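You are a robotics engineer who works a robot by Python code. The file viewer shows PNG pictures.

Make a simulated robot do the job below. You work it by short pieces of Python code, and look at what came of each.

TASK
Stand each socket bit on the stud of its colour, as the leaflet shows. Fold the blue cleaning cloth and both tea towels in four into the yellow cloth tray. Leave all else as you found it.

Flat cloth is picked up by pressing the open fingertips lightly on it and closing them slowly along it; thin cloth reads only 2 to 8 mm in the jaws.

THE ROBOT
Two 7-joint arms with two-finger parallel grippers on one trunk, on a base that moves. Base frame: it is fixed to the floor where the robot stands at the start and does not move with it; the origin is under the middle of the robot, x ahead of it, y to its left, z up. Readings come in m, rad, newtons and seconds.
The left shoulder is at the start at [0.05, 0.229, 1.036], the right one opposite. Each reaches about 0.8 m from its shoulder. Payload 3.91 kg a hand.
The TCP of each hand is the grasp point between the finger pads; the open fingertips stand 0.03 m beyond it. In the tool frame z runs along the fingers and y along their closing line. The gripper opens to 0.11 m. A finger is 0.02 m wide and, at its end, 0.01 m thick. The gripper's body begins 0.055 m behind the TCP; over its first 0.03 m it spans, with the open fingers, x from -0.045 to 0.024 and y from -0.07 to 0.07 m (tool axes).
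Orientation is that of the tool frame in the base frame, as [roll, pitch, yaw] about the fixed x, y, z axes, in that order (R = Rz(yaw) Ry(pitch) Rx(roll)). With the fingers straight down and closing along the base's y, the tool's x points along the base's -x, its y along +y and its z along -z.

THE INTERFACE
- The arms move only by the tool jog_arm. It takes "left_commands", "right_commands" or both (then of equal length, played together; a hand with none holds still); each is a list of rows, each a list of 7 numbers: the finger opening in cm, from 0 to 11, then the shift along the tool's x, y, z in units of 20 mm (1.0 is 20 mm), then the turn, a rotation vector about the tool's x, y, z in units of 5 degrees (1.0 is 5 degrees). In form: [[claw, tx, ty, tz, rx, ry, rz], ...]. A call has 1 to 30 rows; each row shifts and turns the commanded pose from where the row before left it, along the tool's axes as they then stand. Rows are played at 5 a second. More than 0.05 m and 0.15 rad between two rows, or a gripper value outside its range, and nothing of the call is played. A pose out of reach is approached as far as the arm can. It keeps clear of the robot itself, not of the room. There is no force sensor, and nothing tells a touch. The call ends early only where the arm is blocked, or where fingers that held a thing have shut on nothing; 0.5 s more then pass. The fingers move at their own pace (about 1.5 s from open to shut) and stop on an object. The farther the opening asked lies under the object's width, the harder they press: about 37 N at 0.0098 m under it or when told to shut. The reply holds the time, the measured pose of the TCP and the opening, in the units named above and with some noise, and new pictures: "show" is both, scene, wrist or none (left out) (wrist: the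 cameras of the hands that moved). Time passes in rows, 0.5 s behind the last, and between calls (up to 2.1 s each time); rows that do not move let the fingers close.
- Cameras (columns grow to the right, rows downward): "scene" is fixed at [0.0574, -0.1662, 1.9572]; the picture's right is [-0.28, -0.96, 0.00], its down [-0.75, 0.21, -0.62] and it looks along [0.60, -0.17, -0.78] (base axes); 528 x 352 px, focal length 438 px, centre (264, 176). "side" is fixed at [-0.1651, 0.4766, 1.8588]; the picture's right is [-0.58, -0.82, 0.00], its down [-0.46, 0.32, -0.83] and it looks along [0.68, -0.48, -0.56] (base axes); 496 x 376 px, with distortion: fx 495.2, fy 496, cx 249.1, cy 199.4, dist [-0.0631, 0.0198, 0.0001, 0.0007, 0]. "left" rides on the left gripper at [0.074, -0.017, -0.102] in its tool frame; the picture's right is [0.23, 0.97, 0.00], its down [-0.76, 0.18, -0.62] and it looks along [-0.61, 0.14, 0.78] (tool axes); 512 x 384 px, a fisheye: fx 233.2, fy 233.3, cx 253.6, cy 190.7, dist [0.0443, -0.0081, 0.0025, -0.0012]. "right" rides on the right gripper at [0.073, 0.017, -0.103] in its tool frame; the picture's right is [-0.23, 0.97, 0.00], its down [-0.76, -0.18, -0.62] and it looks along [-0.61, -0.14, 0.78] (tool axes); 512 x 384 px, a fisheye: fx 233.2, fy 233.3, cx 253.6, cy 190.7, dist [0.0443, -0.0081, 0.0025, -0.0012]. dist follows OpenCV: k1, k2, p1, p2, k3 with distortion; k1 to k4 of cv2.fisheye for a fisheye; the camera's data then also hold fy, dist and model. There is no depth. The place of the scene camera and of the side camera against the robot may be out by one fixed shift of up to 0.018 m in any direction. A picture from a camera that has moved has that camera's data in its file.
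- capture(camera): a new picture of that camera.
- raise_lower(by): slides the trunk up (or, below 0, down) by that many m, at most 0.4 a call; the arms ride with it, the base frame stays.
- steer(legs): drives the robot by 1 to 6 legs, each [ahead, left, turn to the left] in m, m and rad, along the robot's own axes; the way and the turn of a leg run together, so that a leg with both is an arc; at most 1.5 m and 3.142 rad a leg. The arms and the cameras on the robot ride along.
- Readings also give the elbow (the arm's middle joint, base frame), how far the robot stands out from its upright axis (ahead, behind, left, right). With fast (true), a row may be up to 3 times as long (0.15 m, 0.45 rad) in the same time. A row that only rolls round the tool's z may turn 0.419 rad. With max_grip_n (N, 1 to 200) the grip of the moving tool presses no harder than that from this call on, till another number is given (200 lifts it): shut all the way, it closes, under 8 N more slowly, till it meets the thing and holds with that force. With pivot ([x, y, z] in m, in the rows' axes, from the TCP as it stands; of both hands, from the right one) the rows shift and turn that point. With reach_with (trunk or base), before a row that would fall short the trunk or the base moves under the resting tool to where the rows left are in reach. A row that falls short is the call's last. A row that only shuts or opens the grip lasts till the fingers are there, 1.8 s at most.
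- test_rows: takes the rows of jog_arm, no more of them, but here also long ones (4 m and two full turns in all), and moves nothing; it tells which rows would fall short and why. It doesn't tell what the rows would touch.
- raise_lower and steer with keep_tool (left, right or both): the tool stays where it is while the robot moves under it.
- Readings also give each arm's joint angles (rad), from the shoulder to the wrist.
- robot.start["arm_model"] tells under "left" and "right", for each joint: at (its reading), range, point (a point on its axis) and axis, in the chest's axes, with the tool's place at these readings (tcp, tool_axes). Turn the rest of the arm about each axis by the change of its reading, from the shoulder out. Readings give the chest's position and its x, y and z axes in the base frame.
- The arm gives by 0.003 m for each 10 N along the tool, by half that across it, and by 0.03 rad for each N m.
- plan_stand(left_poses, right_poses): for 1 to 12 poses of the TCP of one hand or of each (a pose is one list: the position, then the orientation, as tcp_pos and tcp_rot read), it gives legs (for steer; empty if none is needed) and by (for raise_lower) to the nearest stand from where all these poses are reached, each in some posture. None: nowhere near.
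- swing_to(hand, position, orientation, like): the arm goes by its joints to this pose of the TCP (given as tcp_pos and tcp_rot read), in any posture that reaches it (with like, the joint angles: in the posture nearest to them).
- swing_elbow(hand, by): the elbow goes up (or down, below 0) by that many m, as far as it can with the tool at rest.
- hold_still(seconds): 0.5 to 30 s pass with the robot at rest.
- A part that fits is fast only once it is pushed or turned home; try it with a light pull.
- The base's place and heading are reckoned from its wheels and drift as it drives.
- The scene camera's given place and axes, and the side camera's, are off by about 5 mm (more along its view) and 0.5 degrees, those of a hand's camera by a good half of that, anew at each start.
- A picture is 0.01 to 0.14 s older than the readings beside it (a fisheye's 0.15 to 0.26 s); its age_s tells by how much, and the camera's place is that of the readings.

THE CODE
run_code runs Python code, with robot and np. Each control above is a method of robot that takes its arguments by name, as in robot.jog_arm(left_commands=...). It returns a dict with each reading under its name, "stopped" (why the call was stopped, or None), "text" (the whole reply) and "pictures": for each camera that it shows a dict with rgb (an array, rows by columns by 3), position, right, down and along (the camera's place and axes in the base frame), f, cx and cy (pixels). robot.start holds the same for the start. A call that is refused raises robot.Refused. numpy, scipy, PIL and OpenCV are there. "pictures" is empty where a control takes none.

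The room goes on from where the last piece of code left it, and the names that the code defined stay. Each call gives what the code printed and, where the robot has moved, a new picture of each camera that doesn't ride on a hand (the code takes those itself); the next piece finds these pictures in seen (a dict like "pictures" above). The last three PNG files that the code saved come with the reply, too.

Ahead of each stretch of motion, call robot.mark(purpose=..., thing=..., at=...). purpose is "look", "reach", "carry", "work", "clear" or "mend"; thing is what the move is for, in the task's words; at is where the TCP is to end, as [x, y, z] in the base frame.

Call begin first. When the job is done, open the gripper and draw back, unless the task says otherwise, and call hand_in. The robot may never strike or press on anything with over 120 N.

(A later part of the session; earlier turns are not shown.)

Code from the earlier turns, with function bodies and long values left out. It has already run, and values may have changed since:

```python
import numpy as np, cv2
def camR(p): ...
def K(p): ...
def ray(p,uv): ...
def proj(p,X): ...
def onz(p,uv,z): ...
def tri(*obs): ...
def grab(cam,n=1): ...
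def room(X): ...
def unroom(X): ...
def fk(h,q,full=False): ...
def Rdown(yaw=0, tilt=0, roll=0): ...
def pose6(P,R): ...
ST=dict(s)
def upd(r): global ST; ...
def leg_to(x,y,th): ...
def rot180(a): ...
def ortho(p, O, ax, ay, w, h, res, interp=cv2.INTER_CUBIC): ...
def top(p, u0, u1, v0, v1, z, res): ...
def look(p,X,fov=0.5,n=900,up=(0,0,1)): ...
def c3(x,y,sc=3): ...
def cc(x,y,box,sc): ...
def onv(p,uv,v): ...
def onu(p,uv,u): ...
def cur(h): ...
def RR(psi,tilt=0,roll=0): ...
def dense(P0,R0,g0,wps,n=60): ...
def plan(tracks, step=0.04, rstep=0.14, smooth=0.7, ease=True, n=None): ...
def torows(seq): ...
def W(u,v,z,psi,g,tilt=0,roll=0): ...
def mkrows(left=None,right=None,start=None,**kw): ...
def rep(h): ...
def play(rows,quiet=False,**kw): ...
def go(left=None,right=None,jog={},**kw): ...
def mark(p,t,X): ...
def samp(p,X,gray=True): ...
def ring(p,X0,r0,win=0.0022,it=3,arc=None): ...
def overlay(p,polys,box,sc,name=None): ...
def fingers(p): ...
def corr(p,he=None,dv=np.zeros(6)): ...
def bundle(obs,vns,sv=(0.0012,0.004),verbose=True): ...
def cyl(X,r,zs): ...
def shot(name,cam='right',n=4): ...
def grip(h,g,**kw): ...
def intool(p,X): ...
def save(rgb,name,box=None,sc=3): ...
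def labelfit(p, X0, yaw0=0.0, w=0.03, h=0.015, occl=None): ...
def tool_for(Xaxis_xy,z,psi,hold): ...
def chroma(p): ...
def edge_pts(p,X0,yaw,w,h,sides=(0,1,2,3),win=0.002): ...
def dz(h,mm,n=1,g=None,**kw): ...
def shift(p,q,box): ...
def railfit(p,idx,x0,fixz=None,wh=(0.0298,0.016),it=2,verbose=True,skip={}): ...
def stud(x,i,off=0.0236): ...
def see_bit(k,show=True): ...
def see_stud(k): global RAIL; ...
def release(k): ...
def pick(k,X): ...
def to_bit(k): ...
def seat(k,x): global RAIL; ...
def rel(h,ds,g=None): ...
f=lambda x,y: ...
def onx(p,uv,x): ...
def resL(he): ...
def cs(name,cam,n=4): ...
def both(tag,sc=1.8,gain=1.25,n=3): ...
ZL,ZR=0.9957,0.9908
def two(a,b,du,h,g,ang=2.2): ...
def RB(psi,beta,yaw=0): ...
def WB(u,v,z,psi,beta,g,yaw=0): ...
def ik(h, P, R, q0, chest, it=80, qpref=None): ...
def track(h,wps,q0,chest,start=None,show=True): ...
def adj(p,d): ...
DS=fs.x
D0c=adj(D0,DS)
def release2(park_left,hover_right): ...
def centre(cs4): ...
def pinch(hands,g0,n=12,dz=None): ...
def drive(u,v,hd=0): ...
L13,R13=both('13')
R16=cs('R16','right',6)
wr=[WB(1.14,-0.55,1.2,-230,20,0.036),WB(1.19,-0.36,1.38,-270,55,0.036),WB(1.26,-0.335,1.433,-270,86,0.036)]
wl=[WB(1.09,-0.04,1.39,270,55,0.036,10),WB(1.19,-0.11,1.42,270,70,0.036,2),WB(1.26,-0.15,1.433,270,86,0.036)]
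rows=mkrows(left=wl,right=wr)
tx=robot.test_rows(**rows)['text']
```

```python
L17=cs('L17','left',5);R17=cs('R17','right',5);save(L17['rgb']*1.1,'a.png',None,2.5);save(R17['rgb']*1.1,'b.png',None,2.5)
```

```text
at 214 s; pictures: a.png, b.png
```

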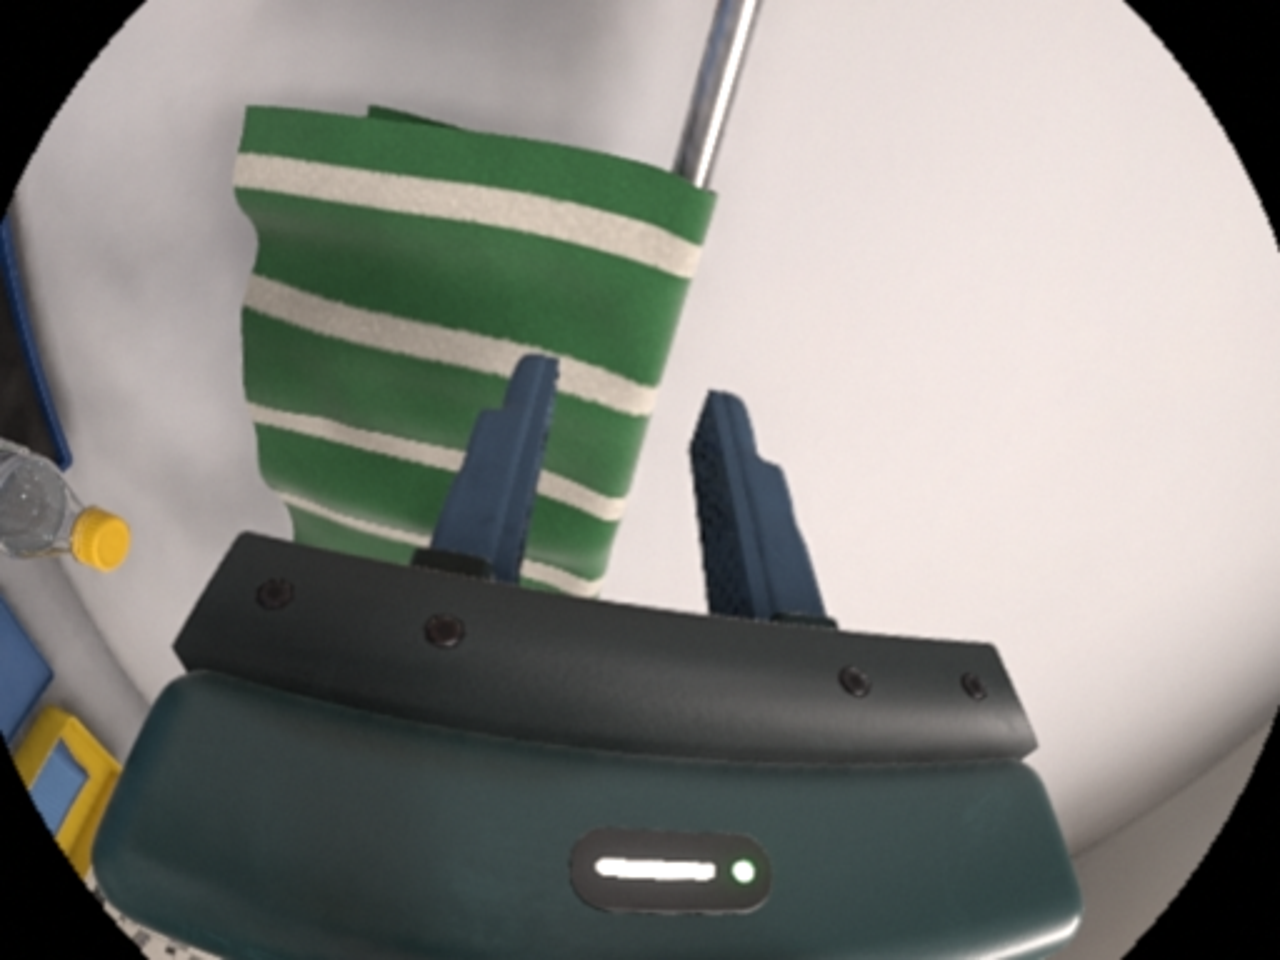

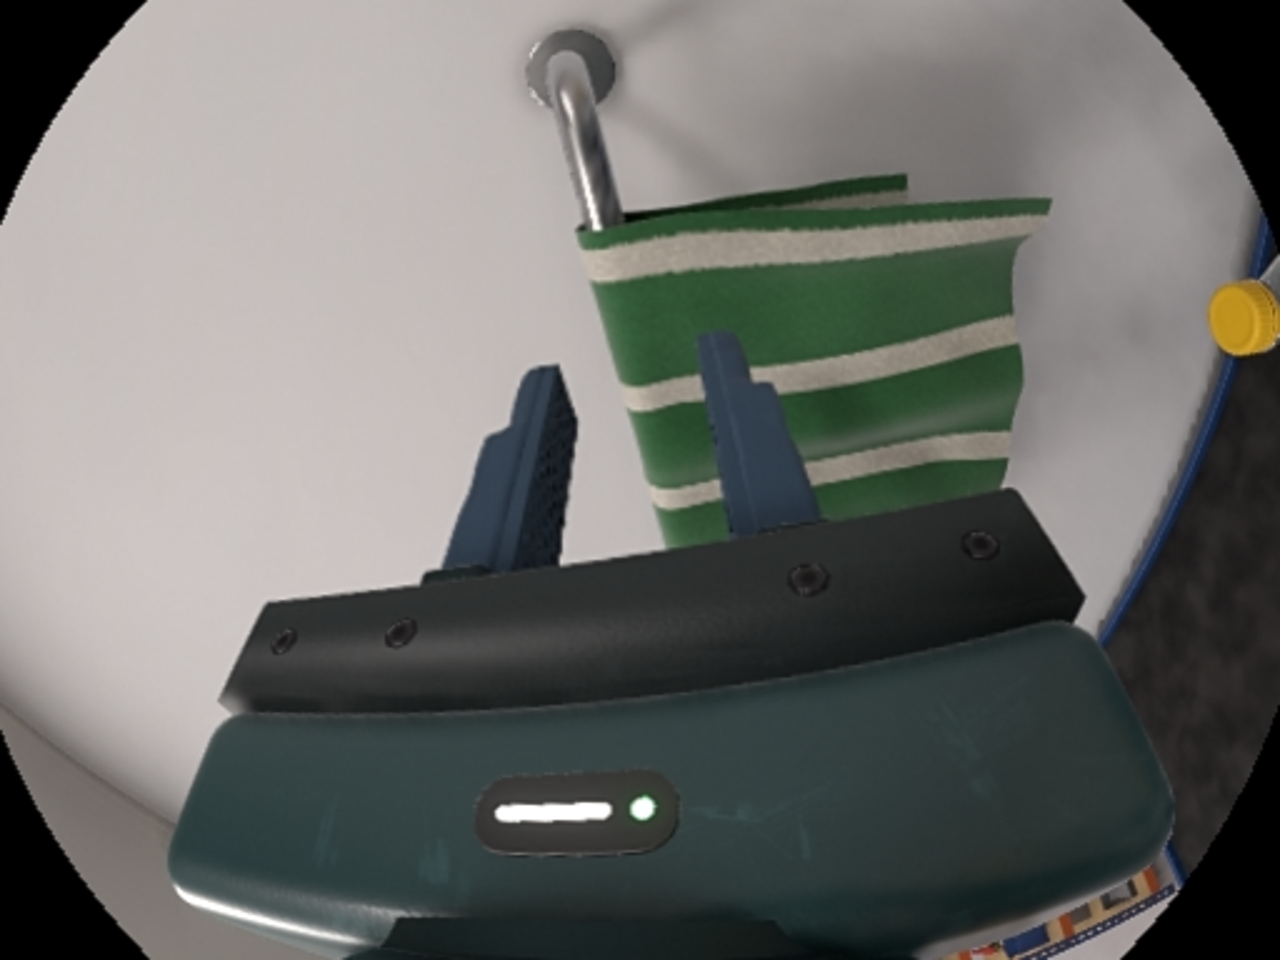

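```python
for n_,o in {'s3 top':[(L17,f(624,508)),(R17,f(653,497))],'s4 top':[(L17,f(600,590)),(R17,f(626,398))],'s3 bottom':[(L17,f(247,412)),(R17,f(1010,445))],
 'FL corner':[(L17,f(247,106)),(L13,f(682,461))],'FLc D':[(L17,f(247,106)),(D0c,c3(566,201))],'BL corner':[(L17,f(370,105)),(D0c,cc(845,322,(45,0),6))],'FR':[(R17,f(1051,198)),(D0c,c3(765,177))],'cap':[(L17,f(103,541)),(R17,f(1238,319))]}.items():
    X,e=tri(*o);print(n_,room(X),e)
for u in(1.35,1.36,1.37):
    print(u,'L rail',onu(L17,f(674,170),u),onu(L17,f(708,185),u),onu(L17,f(718,0),u),onu(L17,f(762,0),u),'top',onu(L17,f(717,193),u))
    print('   R rail',onu(R17,f(585,226),u),onu(R17,f(623,218),u),'top',onu(R17,f(577,230),u))
    print('   corners',onu(L17,f(247,106),u),onu(L17,f(370,105),u),onu(R17,f(1051,198),u),onu(R17,f(907,175),u))
print('wall plate',onu(R17,f(570,68),1.43),onu(D0c,cc(1283,20,(45,0),6),1.43),room(tri((R17,f(570,68)),(D0c,cc(1283,20,(45,0),6)))[0]))
```

```text
s3 top [ 1.3584 -0.2404  1.4417] [array([-1.7, -0.5]), array([-1.8,  0.5])]
s4 top [ 1.3563 -0.2946  1.4415] [array([-1.6, -0.5]), array([-2.1,  0.6])]
s3 bottom [ 1.3498 -0.2297  1.2643] [array([ 0.1, -0. ]), array([0.1, 0. ])]
FL corner [ 1.3579 -0.0975  1.2682] [array([-0.5,  0.6]), array([ 0.4, -0.2])]
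FLc D [ 1.3486 -0.1006  1.2716] [array([-4. ,  5.1]), array([-1.5, -0.7])]
BL corner [ 1.3517 -0.0965  1.3202] [array([-5.5,  3. ]), array([-1.1, -1.2])]
FR [ 1.3359 -0.3548  1.2653] [array([ 4.9, -1.8]), array([-0.9, -1.1])]
cap [ 1.3066 -0.306   1.1728] [array([ 0.4, -0.2]), array([0.6, 0.2])]
1.35 L rail [ 1.35   -0.0972  1.4279] [ 1.35   -0.0991  1.4393] [ 1.35   -0.0427  1.4271] [ 1.35   -0.0389  1.4393] top [ 1.35   -0.1008  1.4427]
   R rail [ 1.35   -0.3657  1.4367] [ 1.35   -0.3652  1.4241] top [ 1.35   -0.365   1.4396]
   corners [ 1.35  -0.096  1.275] [ 1.35   -0.0934  1.326 ] [ 1.35   -0.3489  1.2592] [ 1.35   -0.3628  1.3246]
1.36 L rail [ 1.36   -0.0985  1.4281] [ 1.36   -0.1004  1.4402] [ 1.36   -0.041   1.4273] [ 1.36   -0.037   1.4401] top [ 1.36   -0.1022  1.4438]
   R rail [ 1.36   -0.3634  1.4374] [ 1.36   -0.3629  1.4241] top [ 1.36   -0.3627  1.4404]
   corners [ 1.36   -0.0972  1.2672] [ 1.36   -0.0944  1.3209] [ 1.36   -0.3458  1.2506] [ 1.36   -0.3603  1.3194]
1.37 L rail [ 1.37   -0.0997  1.4284] [ 1.37   -0.1017  1.441 ] [ 1.37   -0.0394  1.4275] [ 1.37   -0.0352  1.441 ] top [ 1.37   -0.1036  1.4448]
   R rail [ 1.37   -0.3611  1.4381] [ 1.37   -0.3606  1.4242] top [ 1.37   -0.3604  1.4412]
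   corners [ 1.37   -0.0983  1.2593] [ 1.37   -0.0954  1.3157] [ 1.37   -0.3426  1.242 ] [ 1.37   -0.3579  1.3143]
wall plate [ 1.43   -0.4189  1.4304] [ 1.43   -0.4219  1.4316] [ 1.4265 -0.4194  1.4314]
at 214 s; pictures: none, as the robot has not moved
```

```python
def railW(h,v,du,dzz,g,beta=87):
    # tips' centre du beyond the rail's axis and dzz above it
    R=RB(270 if h=='left' else -270,beta);T=unroom([UR[h]+du,v,ZRAIL[h]+dzz]);return (T-0.031*R[:,2],R,g)
UR={'left':1.360,'right':1.360};ZRAIL={'left':1.434,'right':1.431};VG={'left':-0.136,'right':-0.328}
def railgo(steps,**kw):
    w={h:[railW(h,VG[h],*s_) for s_ in steps] for h in VG};jog=kw.pop('jog',{})
    rows=mkrows(**w,**kw);tx=robot.test_rows(**rows)['text']
    if not tx.startswith('every'): print(tx);return None
    return play(rows,**jog)
mark('reach','green tea towel',[1.335,-0.328,1.427])
r=railgo([(-0.03,-0.006,0.042),(0.006,-0.006,0.042)],step=0.014)
if r:
    mark('work','green tea towel',[1.335,-0.328,1.427])
    r=play({'left_commands':[[0]*7],'right_commands':[[0]*7]},max_grip_n=5)
```

```text
left [ 1.3338 -0.1357  1.4304] psi -90.4 tilt 0.11 roll 86.89 gap 0.0403 q [1.963, 0.166, -1.634, 1.0, -2.402, 0.613, 2.688] elb [0.89 0.01 1.37] chest z 1.2544
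right [ 1.3333 -0.3271  1.4256] psi 90.0 tilt 0.11 roll -86.72 gap 0.0418 q [2.053, 0.51, -1.698, 1.461, -2.625, 1.265, 2.96] elb [ 1.03 -0.6   1.38] chest z 1.2544
left [ 1.3324 -0.1359  1.4356] psi -90.0 tilt -0.23 roll 87.58 gap 0.0192 q [1.967, 0.161, -1.63, 0.995, -2.414, 0.614, 2.691] elb [0.89 0.   1.37] chest z 1.2541
right [ 1.3328 -0.3283  1.4303] psi 90.1 tilt 0.29 roll -87.64 gap 0.019 q [2.072, 0.51, -1.723, 1.459, -2.625, 1.251, 2.979] elb [ 1.03 -0.6   1.39] chest z 1.2541
at 218 s; pictures: scene, side
```

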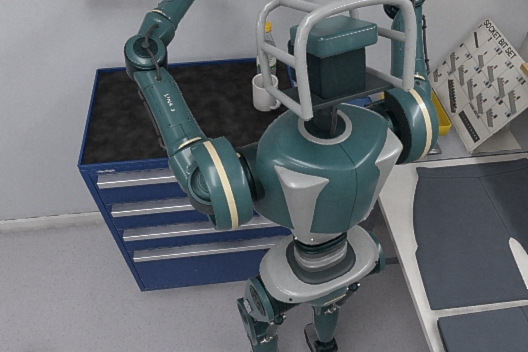

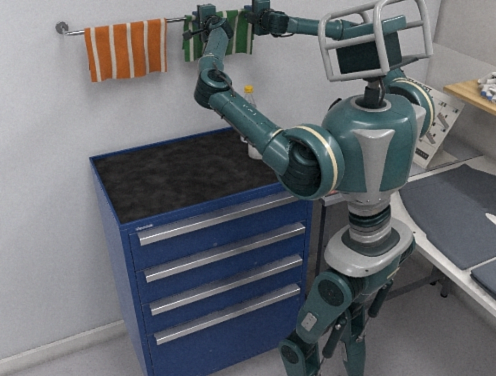

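```python
L18,R18=both('18',gain=1.1)
```

```text
at 219 s; pictures: a.png, b.png
```

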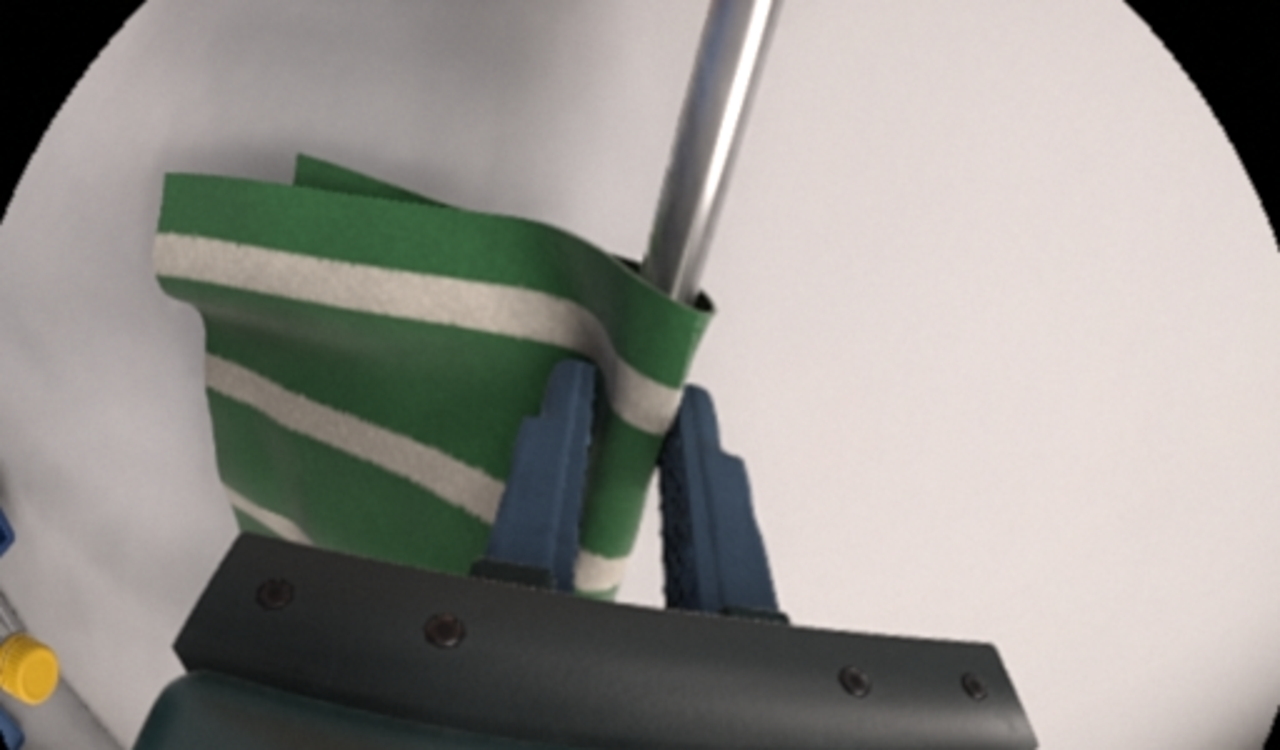

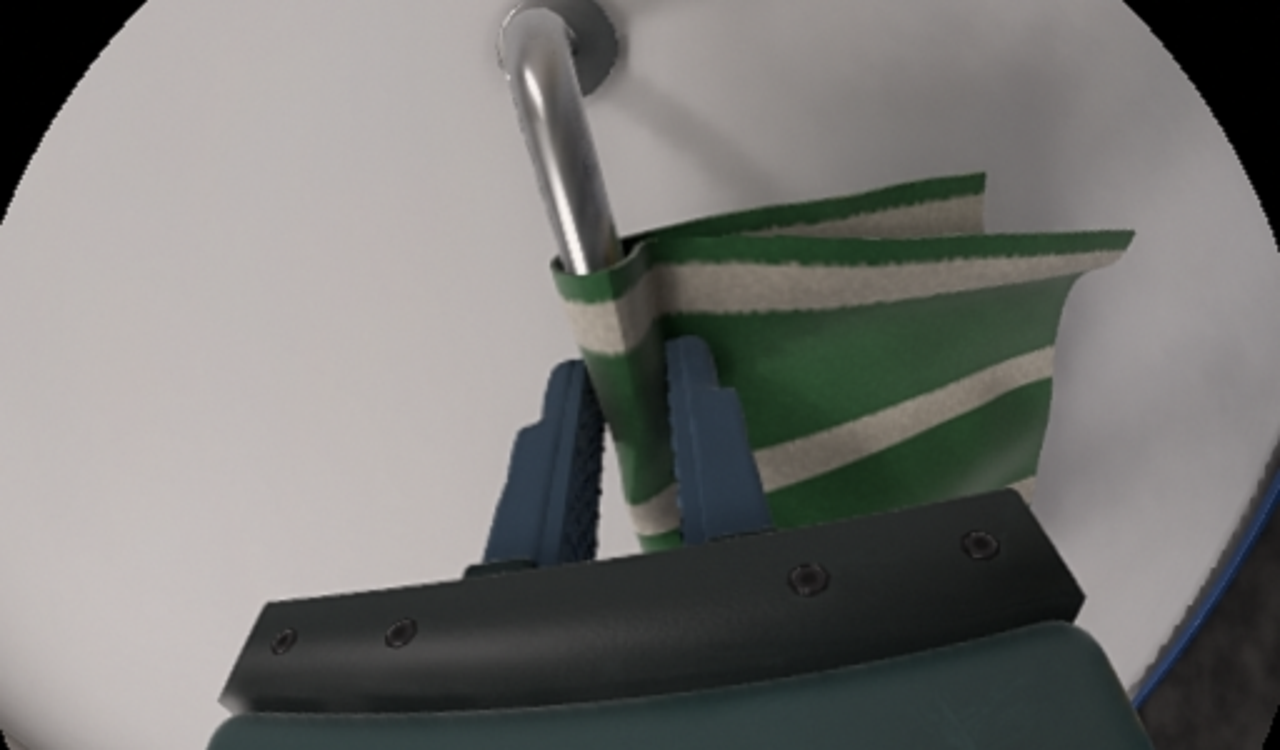

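```python
def ends(L,R,pl,pr):
    print('L front/back',onu(L,f(*pl[0]),1.358).round(4),onu(L,f(*pl[1]),1.372).round(4));print('R front/back',onu(R,f(*pr[0]),1.345).round(4),onu(R,f(*pr[1]),1.372).round(4))
ends(L17,R17,[(247,106),(370,105)],[(1051,198),(907,175)])
ends(L18,R18,[(166,173),(298,153)],[(1135,231),(985,173)])
def relboth(ds,gs):
    return {h+'_commands':[[g*100]+rel(h,[d])[h+'_commands'][0][1:] for d,g in zip(ds,gs)] for h in('left','right')}
r=play(relboth([(0,0,-1.5),(2,0,0),(3,0,0),(3,0,0),(3,0,0)],[0.028]*5),max_grip_n=20)
```

```text
L front/back [ 1.358  -0.0969  1.2688] [ 1.372  -0.0956  1.3147]
R front/back [ 1.345  -0.3505  1.2634] [ 1.372  -0.3574  1.3132]
L front/back [ 1.358  -0.0903  1.3054] [ 1.372  -0.0866  1.338 ]
R front/back [ 1.345  -0.3564  1.2957] [ 1.372  -0.3663  1.3262]
left [ 1.344  -0.1353  1.4307] psi -90.1 tilt 0.17 roll 87.18 gap 0.0286 q [1.951, 0.126, -1.628, 0.92, -2.388, 0.583, 2.656] elb [ 0.89 -0.01  1.37] chest z 1.254
right [ 1.3438 -0.3278  1.4253] psi 90.0 tilt 0.29 roll -87.18 gap 0.0283 q [2.054, 0.499, -1.723, 1.419, -2.628, 1.225, 2.971] elb [ 1.03 -0.6   1.38] chest z 1.254
at 220 s; pictures: scene, side
```

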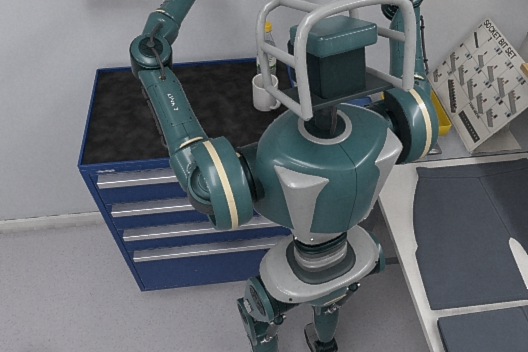

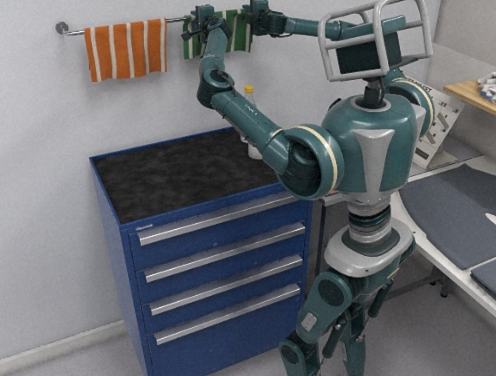

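```python
L19,R19=both('19',gain=1.1)
```

```text
at 221 s; pictures: a.png, b.png
```

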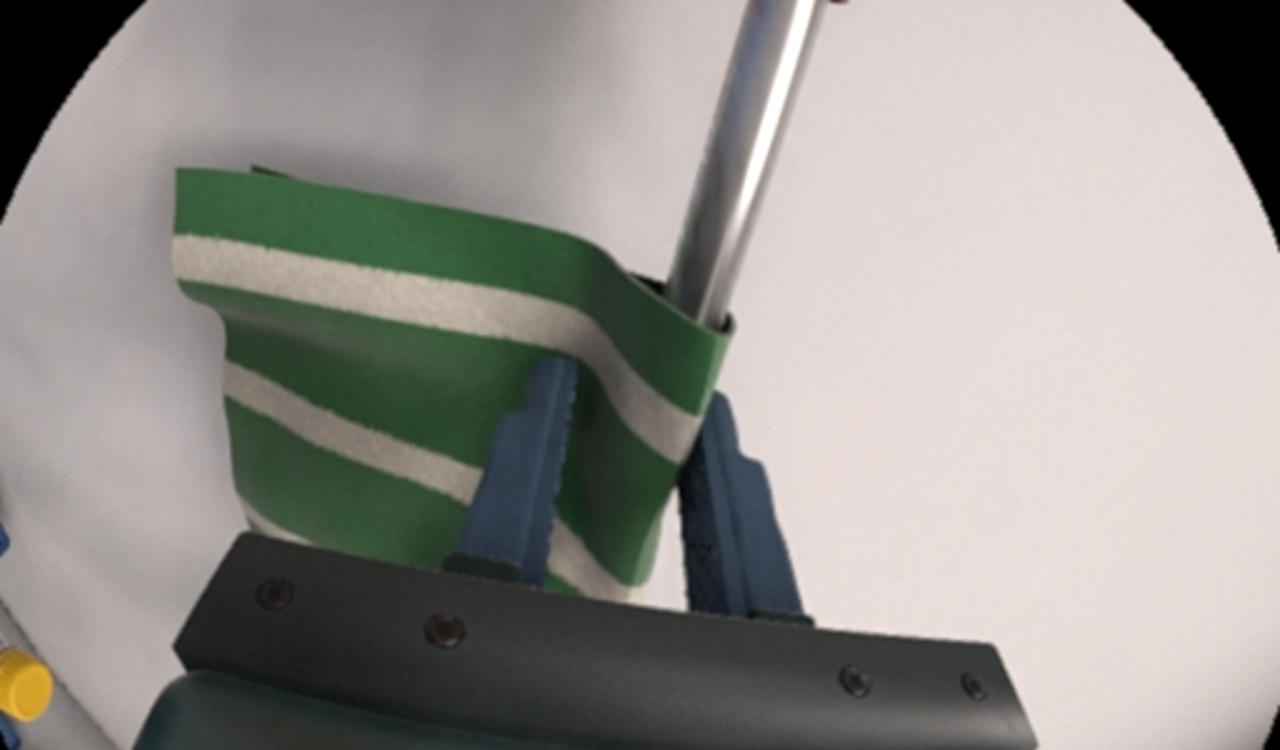

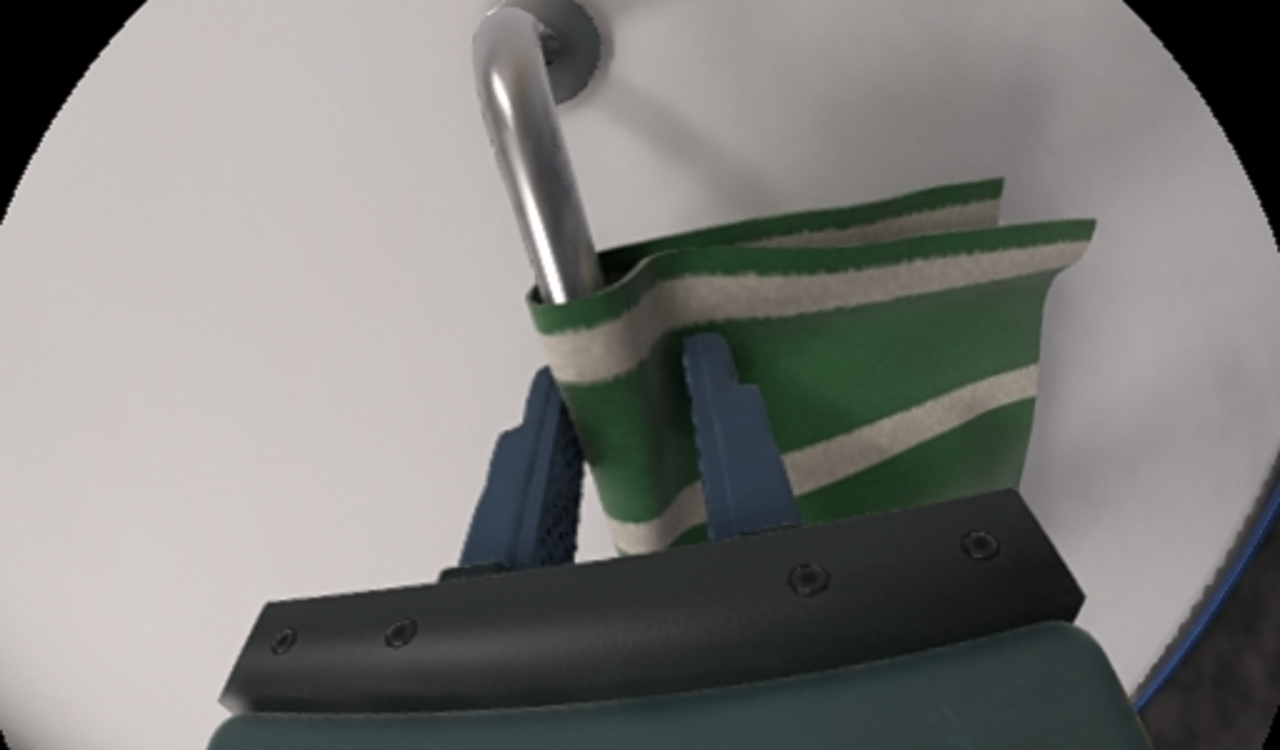

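```python
for u in(1.37,1.385,1.40):
    print(u,'back L',onu(L18,f(298,153),u)[1:],onu(L19,f(252,166),u)[1:],'R',onu(R18,f(985,173),u)[1:],onu(R19,f(1003,178),u)[1:])
for u in(1.355,1.37,1.385):
    print(u,'front L',onu(L18,f(166,173),u)[1:],onu(L19,f(177,168),u)[1:],'R',onu(R18,f(1135,231),u)[1:],onu(R19,f(1096,219),u)[1:])
D19=adj(grab('side',6),DS);save(D19['rgb'],'a.png',(160,0,290,80),10)
```

```text
1.37 back L [-0.0862  1.3392] [-0.0882  1.3272] R [-0.3668  1.3275] [-0.3674  1.3237]
1.385 back L [-0.0892  1.3299] [-0.0917  1.3161] R [-0.363   1.3179] [-0.3634  1.3133]
1.4 back L [-0.0922  1.3206] [-0.0953  1.3051] R [-0.3592  1.3083] [-0.3593  1.3029]
1.355 front L [-0.0895  1.3082] [-0.086   1.3165] R [-0.3524  1.2851] [-0.3599  1.3053]
1.37 front L [-0.0933  1.2939] [-0.0897  1.3025] R [-0.3464  1.2693] [-0.3543  1.2911]
1.385 front L [-0.0971  1.2795] [-0.0934  1.2885] R [-0.3404  1.2534] [-0.3488  1.2769]
at 222 s; pictures: a.png
```

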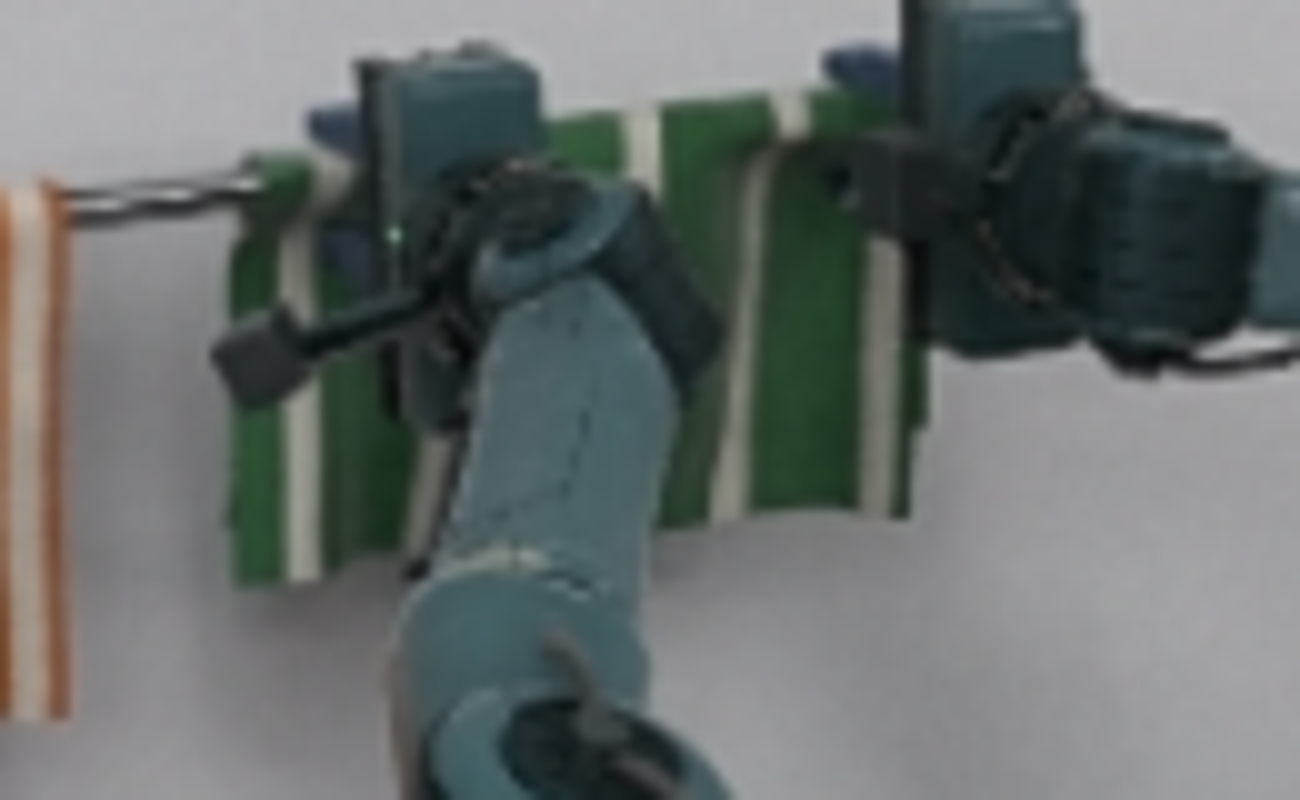

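```python
mark('work','green tea towel',[1.305,-0.328,1.433])
ds=[(0,0,4),(0,0,3.5),(0,0,0)]+[(-3,0,0)]*4+[(-2,0,0)]*8+[(-4,0,0)]*2
r=play(relboth(ds,[0.02,0,0]+[0]*14),max_grip_n=10)
```

```text
left [ 1.3097 -0.1355  1.4364] psi -90.2 tilt -0.00 roll 87.01 gap 0.0024 q [1.997, 0.239, -1.63, 1.15, -2.433, 0.684, 2.745] elb [0.87 0.03 1.38] chest z 1.2534
right [ 1.3093 -0.3279  1.432 ] psi 89.7 tilt 0.29 roll -86.72 gap 0.0024 q [2.086, 0.529, -1.689, 1.546, -2.602, 1.339, 2.974] elb [ 1.03 -0.61  1.39] chest z 1.2534
at 226 s; pictures: scene, side
```

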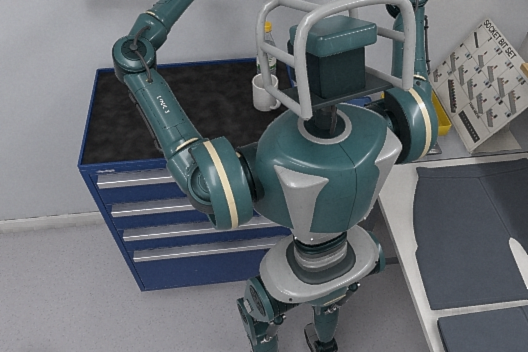

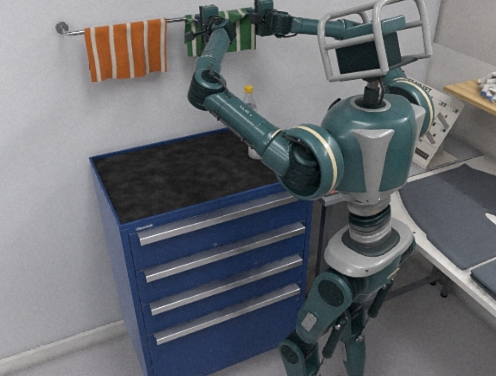

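```python
L20,R20=both('20',gain=1.1)
```

```text
at 227 s; pictures: a.png, b.png
```

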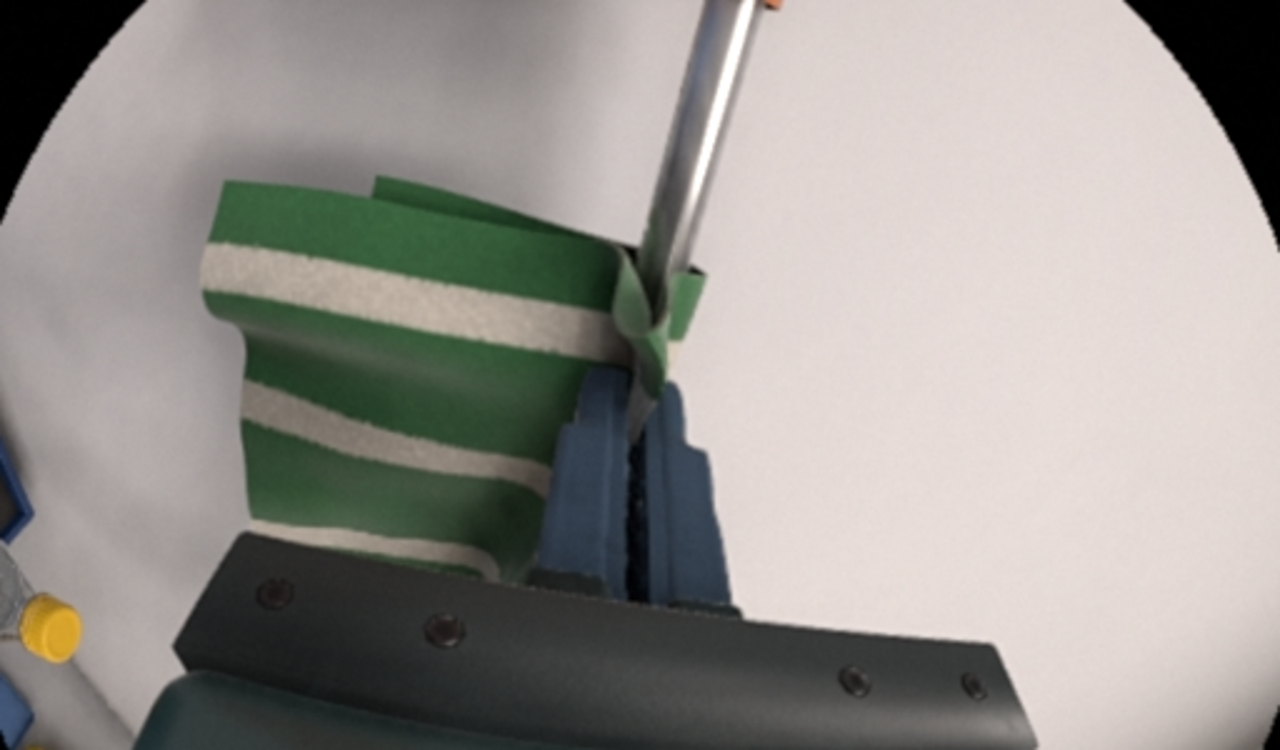

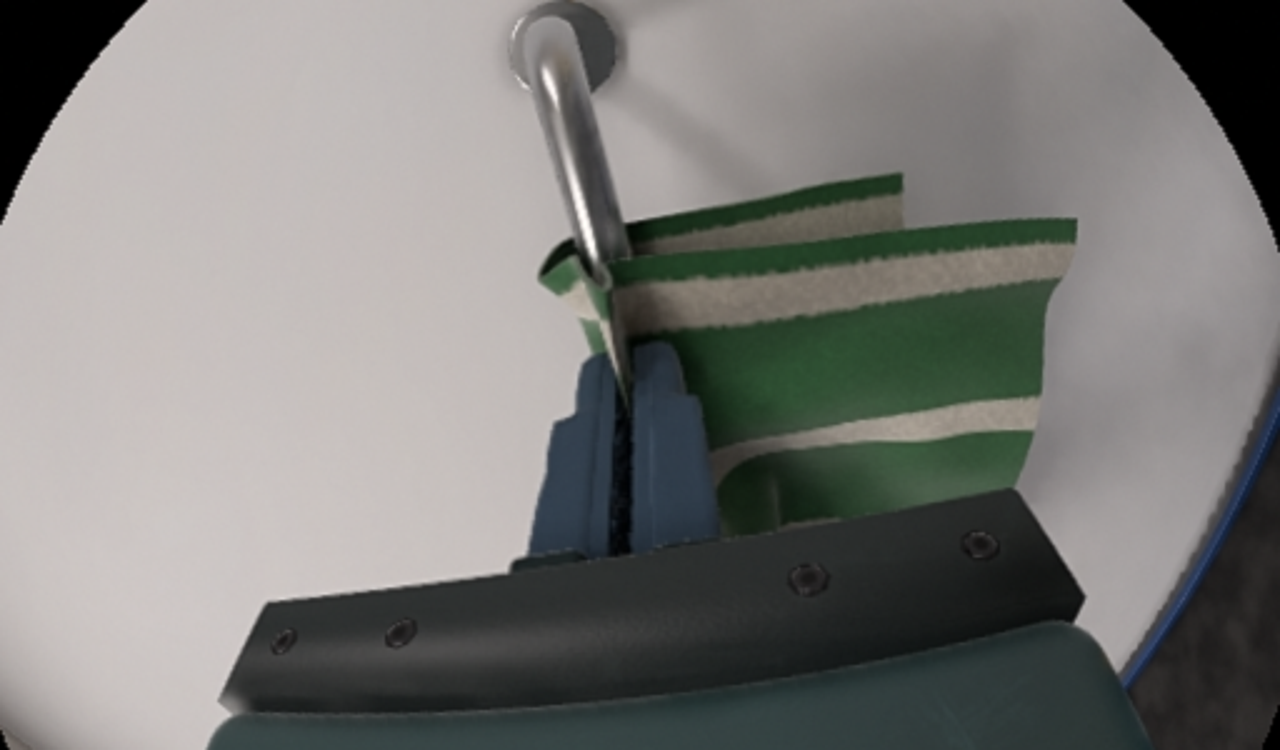

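```python
def pair(M,beta,phi,half,g=0,dzl=0.0045):
    o=np.array([-np.sin(np.radians(phi)),np.cos(np.radians(phi)),0])*half;M=np.array(M,float)
    return WB(*(M+o+[0,0,dzl]),270,beta,g,phi),WB(*(M-o),-270,beta,g,phi)
def gopair(ws,jog={},**kw):
    rows=mkrows(left=[w[0] for w in ws],right=[w[1] for w in ws],**kw);tx=robot.test_rows(**{k:v[:30] for k,v in rows.items()})['text']
    if not tx.startswith('every'): print(tx);return None
    return play(rows,**jog)
a=room(cur('left')[0]);b=room(cur('right')[0]);HALF=(a[1]-b[1])/2;vm=(a[1]+b[1])/2;print(HALF,vm)
mark('carry','green tea towel',[1.15,-0.29,1.29])
r=gopair([pair([1.29,vm,1.436],84,0,HALF),pair([1.20,vm,1.455],60,0,HALF),pair([1.15,-0.215,1.40],30,8,HALF),pair([1.121,-0.198,1.29],0,17,HALF)],step=0.02,rstep=0.11,jog=dict(max_grip_n=200))
```

```text
0.09600442755848217 -0.2320722252693055
left [ 1.0913 -0.1057  1.2947] psi -73.3 tilt -0.00 roll -0.21 gap 0.0024 q [2.112, 0.337, -1.688, 1.222, -1.107, 1.806, 2.477] elb [0.84 0.05 1.41] chest z 1.2546
right [ 1.1486 -0.2898  1.289 ] psi 107.2 tilt -0.00 roll -0.03 gap 0.0024 q [2.087, 0.353, -1.663, 1.241, -1.136, 1.808, 2.485] elb [ 1.03 -0.55  1.4 ] chest z 1.2546
at 231 s; pictures: scene, side
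```

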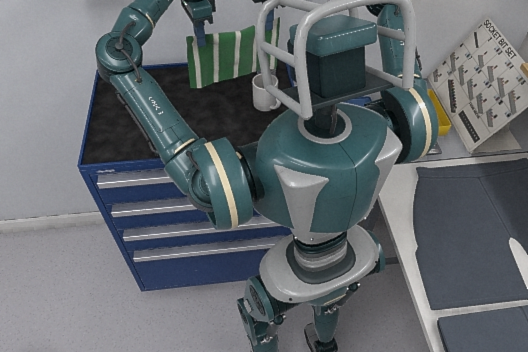

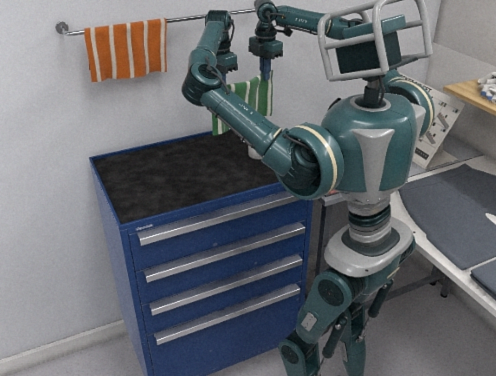

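```python
L21,R21=both('21',gain=1.2);save(seen['scene']['rgb'],'c.png',(180,0,340,120),6)
```

```text
at 232 s; pictures: a.png, b.png, c.png
```

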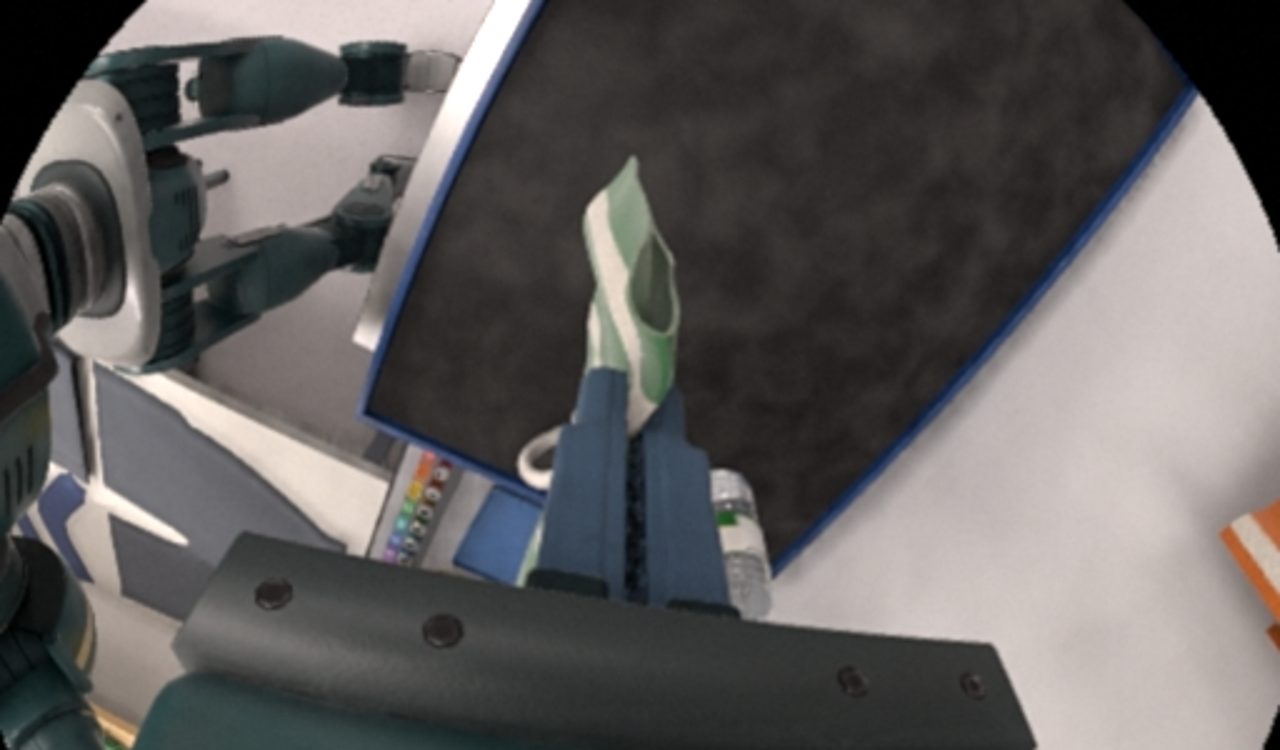

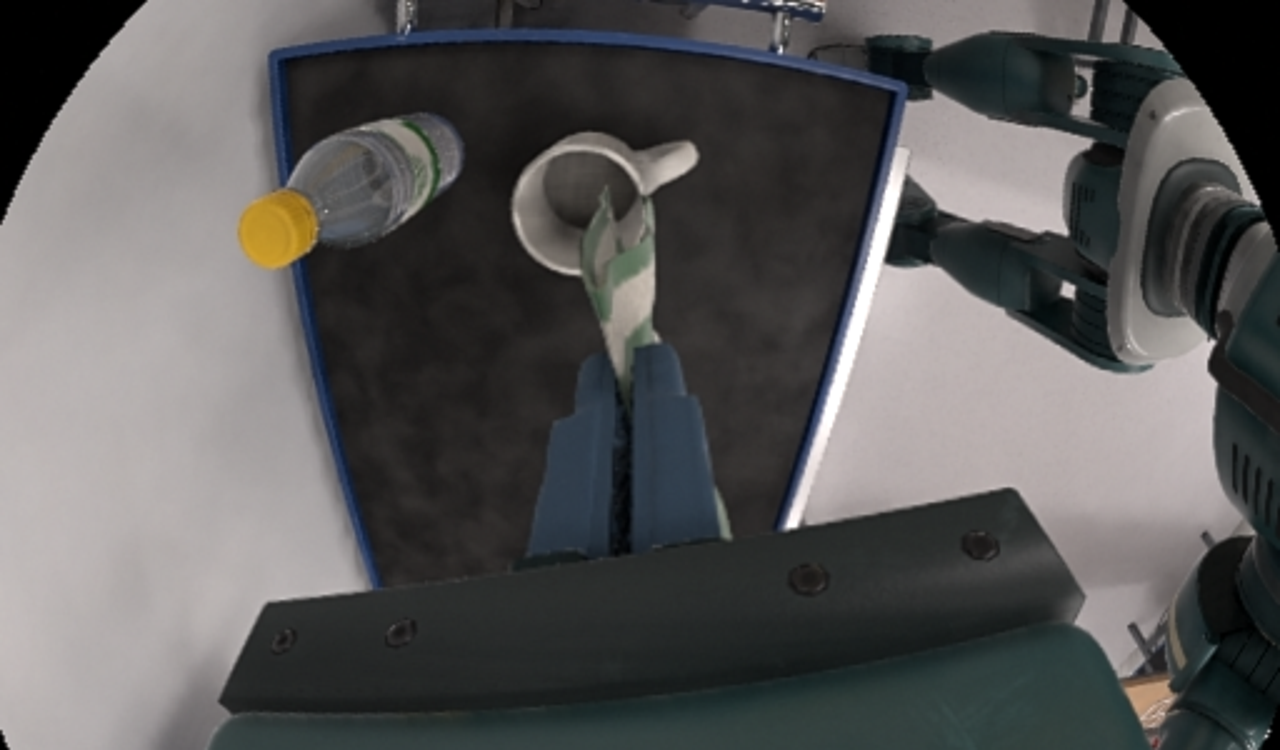

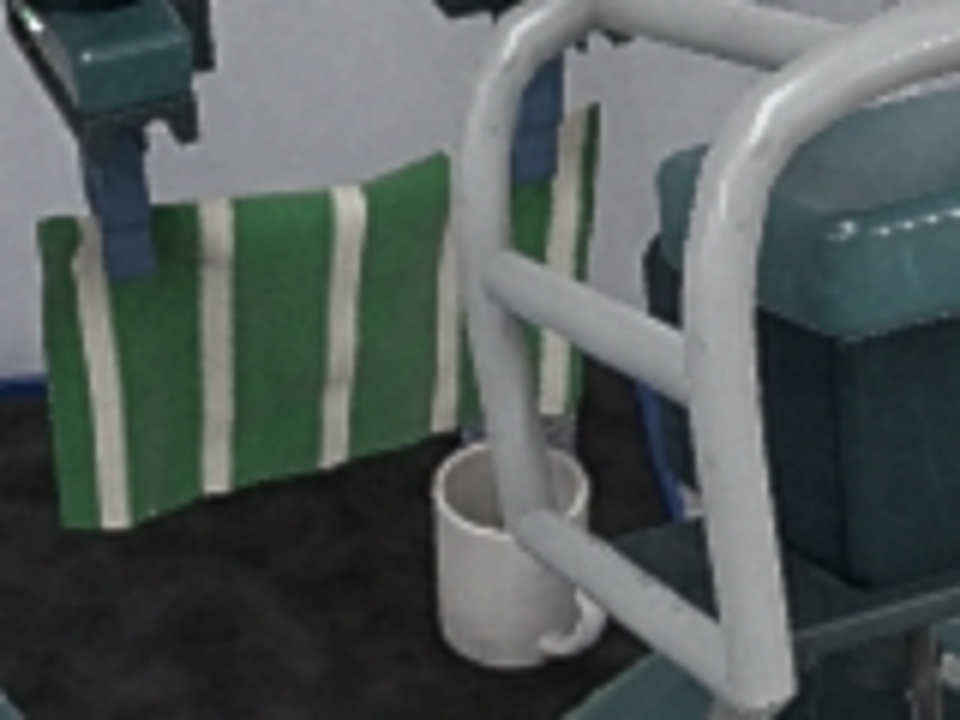

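```python
mark('carry','green tea towel',[1.06,-0.056,1.0])
drive(0.638,0.04,0)
if not ST['stopped']:
    vm=(room(cur('left')[0])[1]+room(cur('right')[0])[1])/2
    r=gopair([pair([1.235,vm,ZR+0.175],0,0,HALF),pair([1.235,vm,ZR+0.14],0,0,HALF),pair([1.195,vm,ZR+0.118],0,0,HALF),pair([1.10,vm,ZR+0.035],0,0,HALF),pair([1.06,vm,ZR+0.010],0,0,HALF)],step=0.018)
```

```text
base [0.6383 0.0436] 0.5729577951308221 chest [0.6364 0.0432 1.2545]
left [1.1347 0.1421 1.2954] psi -89.8 tilt -0.00 roll -0.15 gap 0.0024 q [2.112, 0.337, -1.686, 1.222, -1.107, 1.806, 2.477] elb [0.94 0.36 1.41] chest z 1.2545
right [ 1.1369 -0.0512  1.2895] psi 90.7 tilt -0.00 roll -0.03 gap 0.0024 q [2.089, 0.353, -1.663, 1.241, -1.136, 1.808, 2.484] elb [ 0.95 -0.27  1.4 ] chest z 1.2545
left [1.0592 0.1413 1.0053] psi -90.0 tilt -0.17 roll 0.32 gap 0.0024 q [1.73, 0.506, -1.953, 1.841, -1.52, 1.243, 2.866] elb [0.96 0.41 1.29] chest z 1.254
right [ 1.0608 -0.0508  1.0012] psi 90.0 tilt -0.00 roll -0.09 gap 0.0024 q [1.7, 0.518, -1.93, 1.841, -1.539, 1.258, 2.875] elb [ 0.97 -0.32  1.28] chest z 1.254
at 241 s; pictures: scene, side
```

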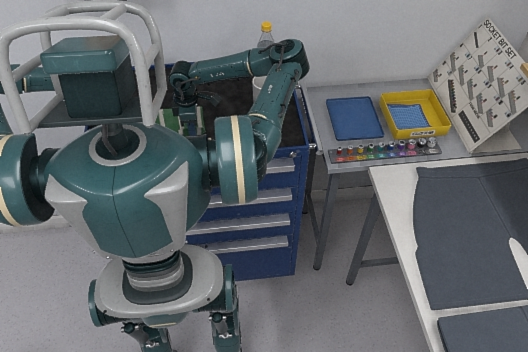

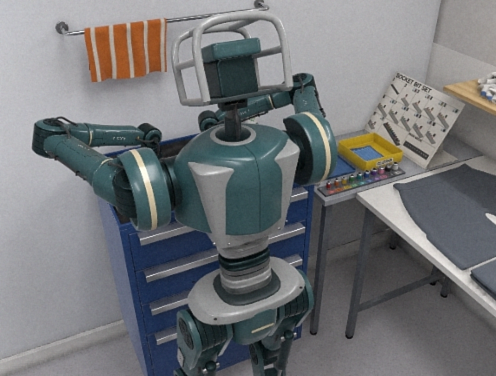

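```python
L22,R22=both('22',gain=1.2)
```

```text
at 241 s; pictures: a.png, b.png
```

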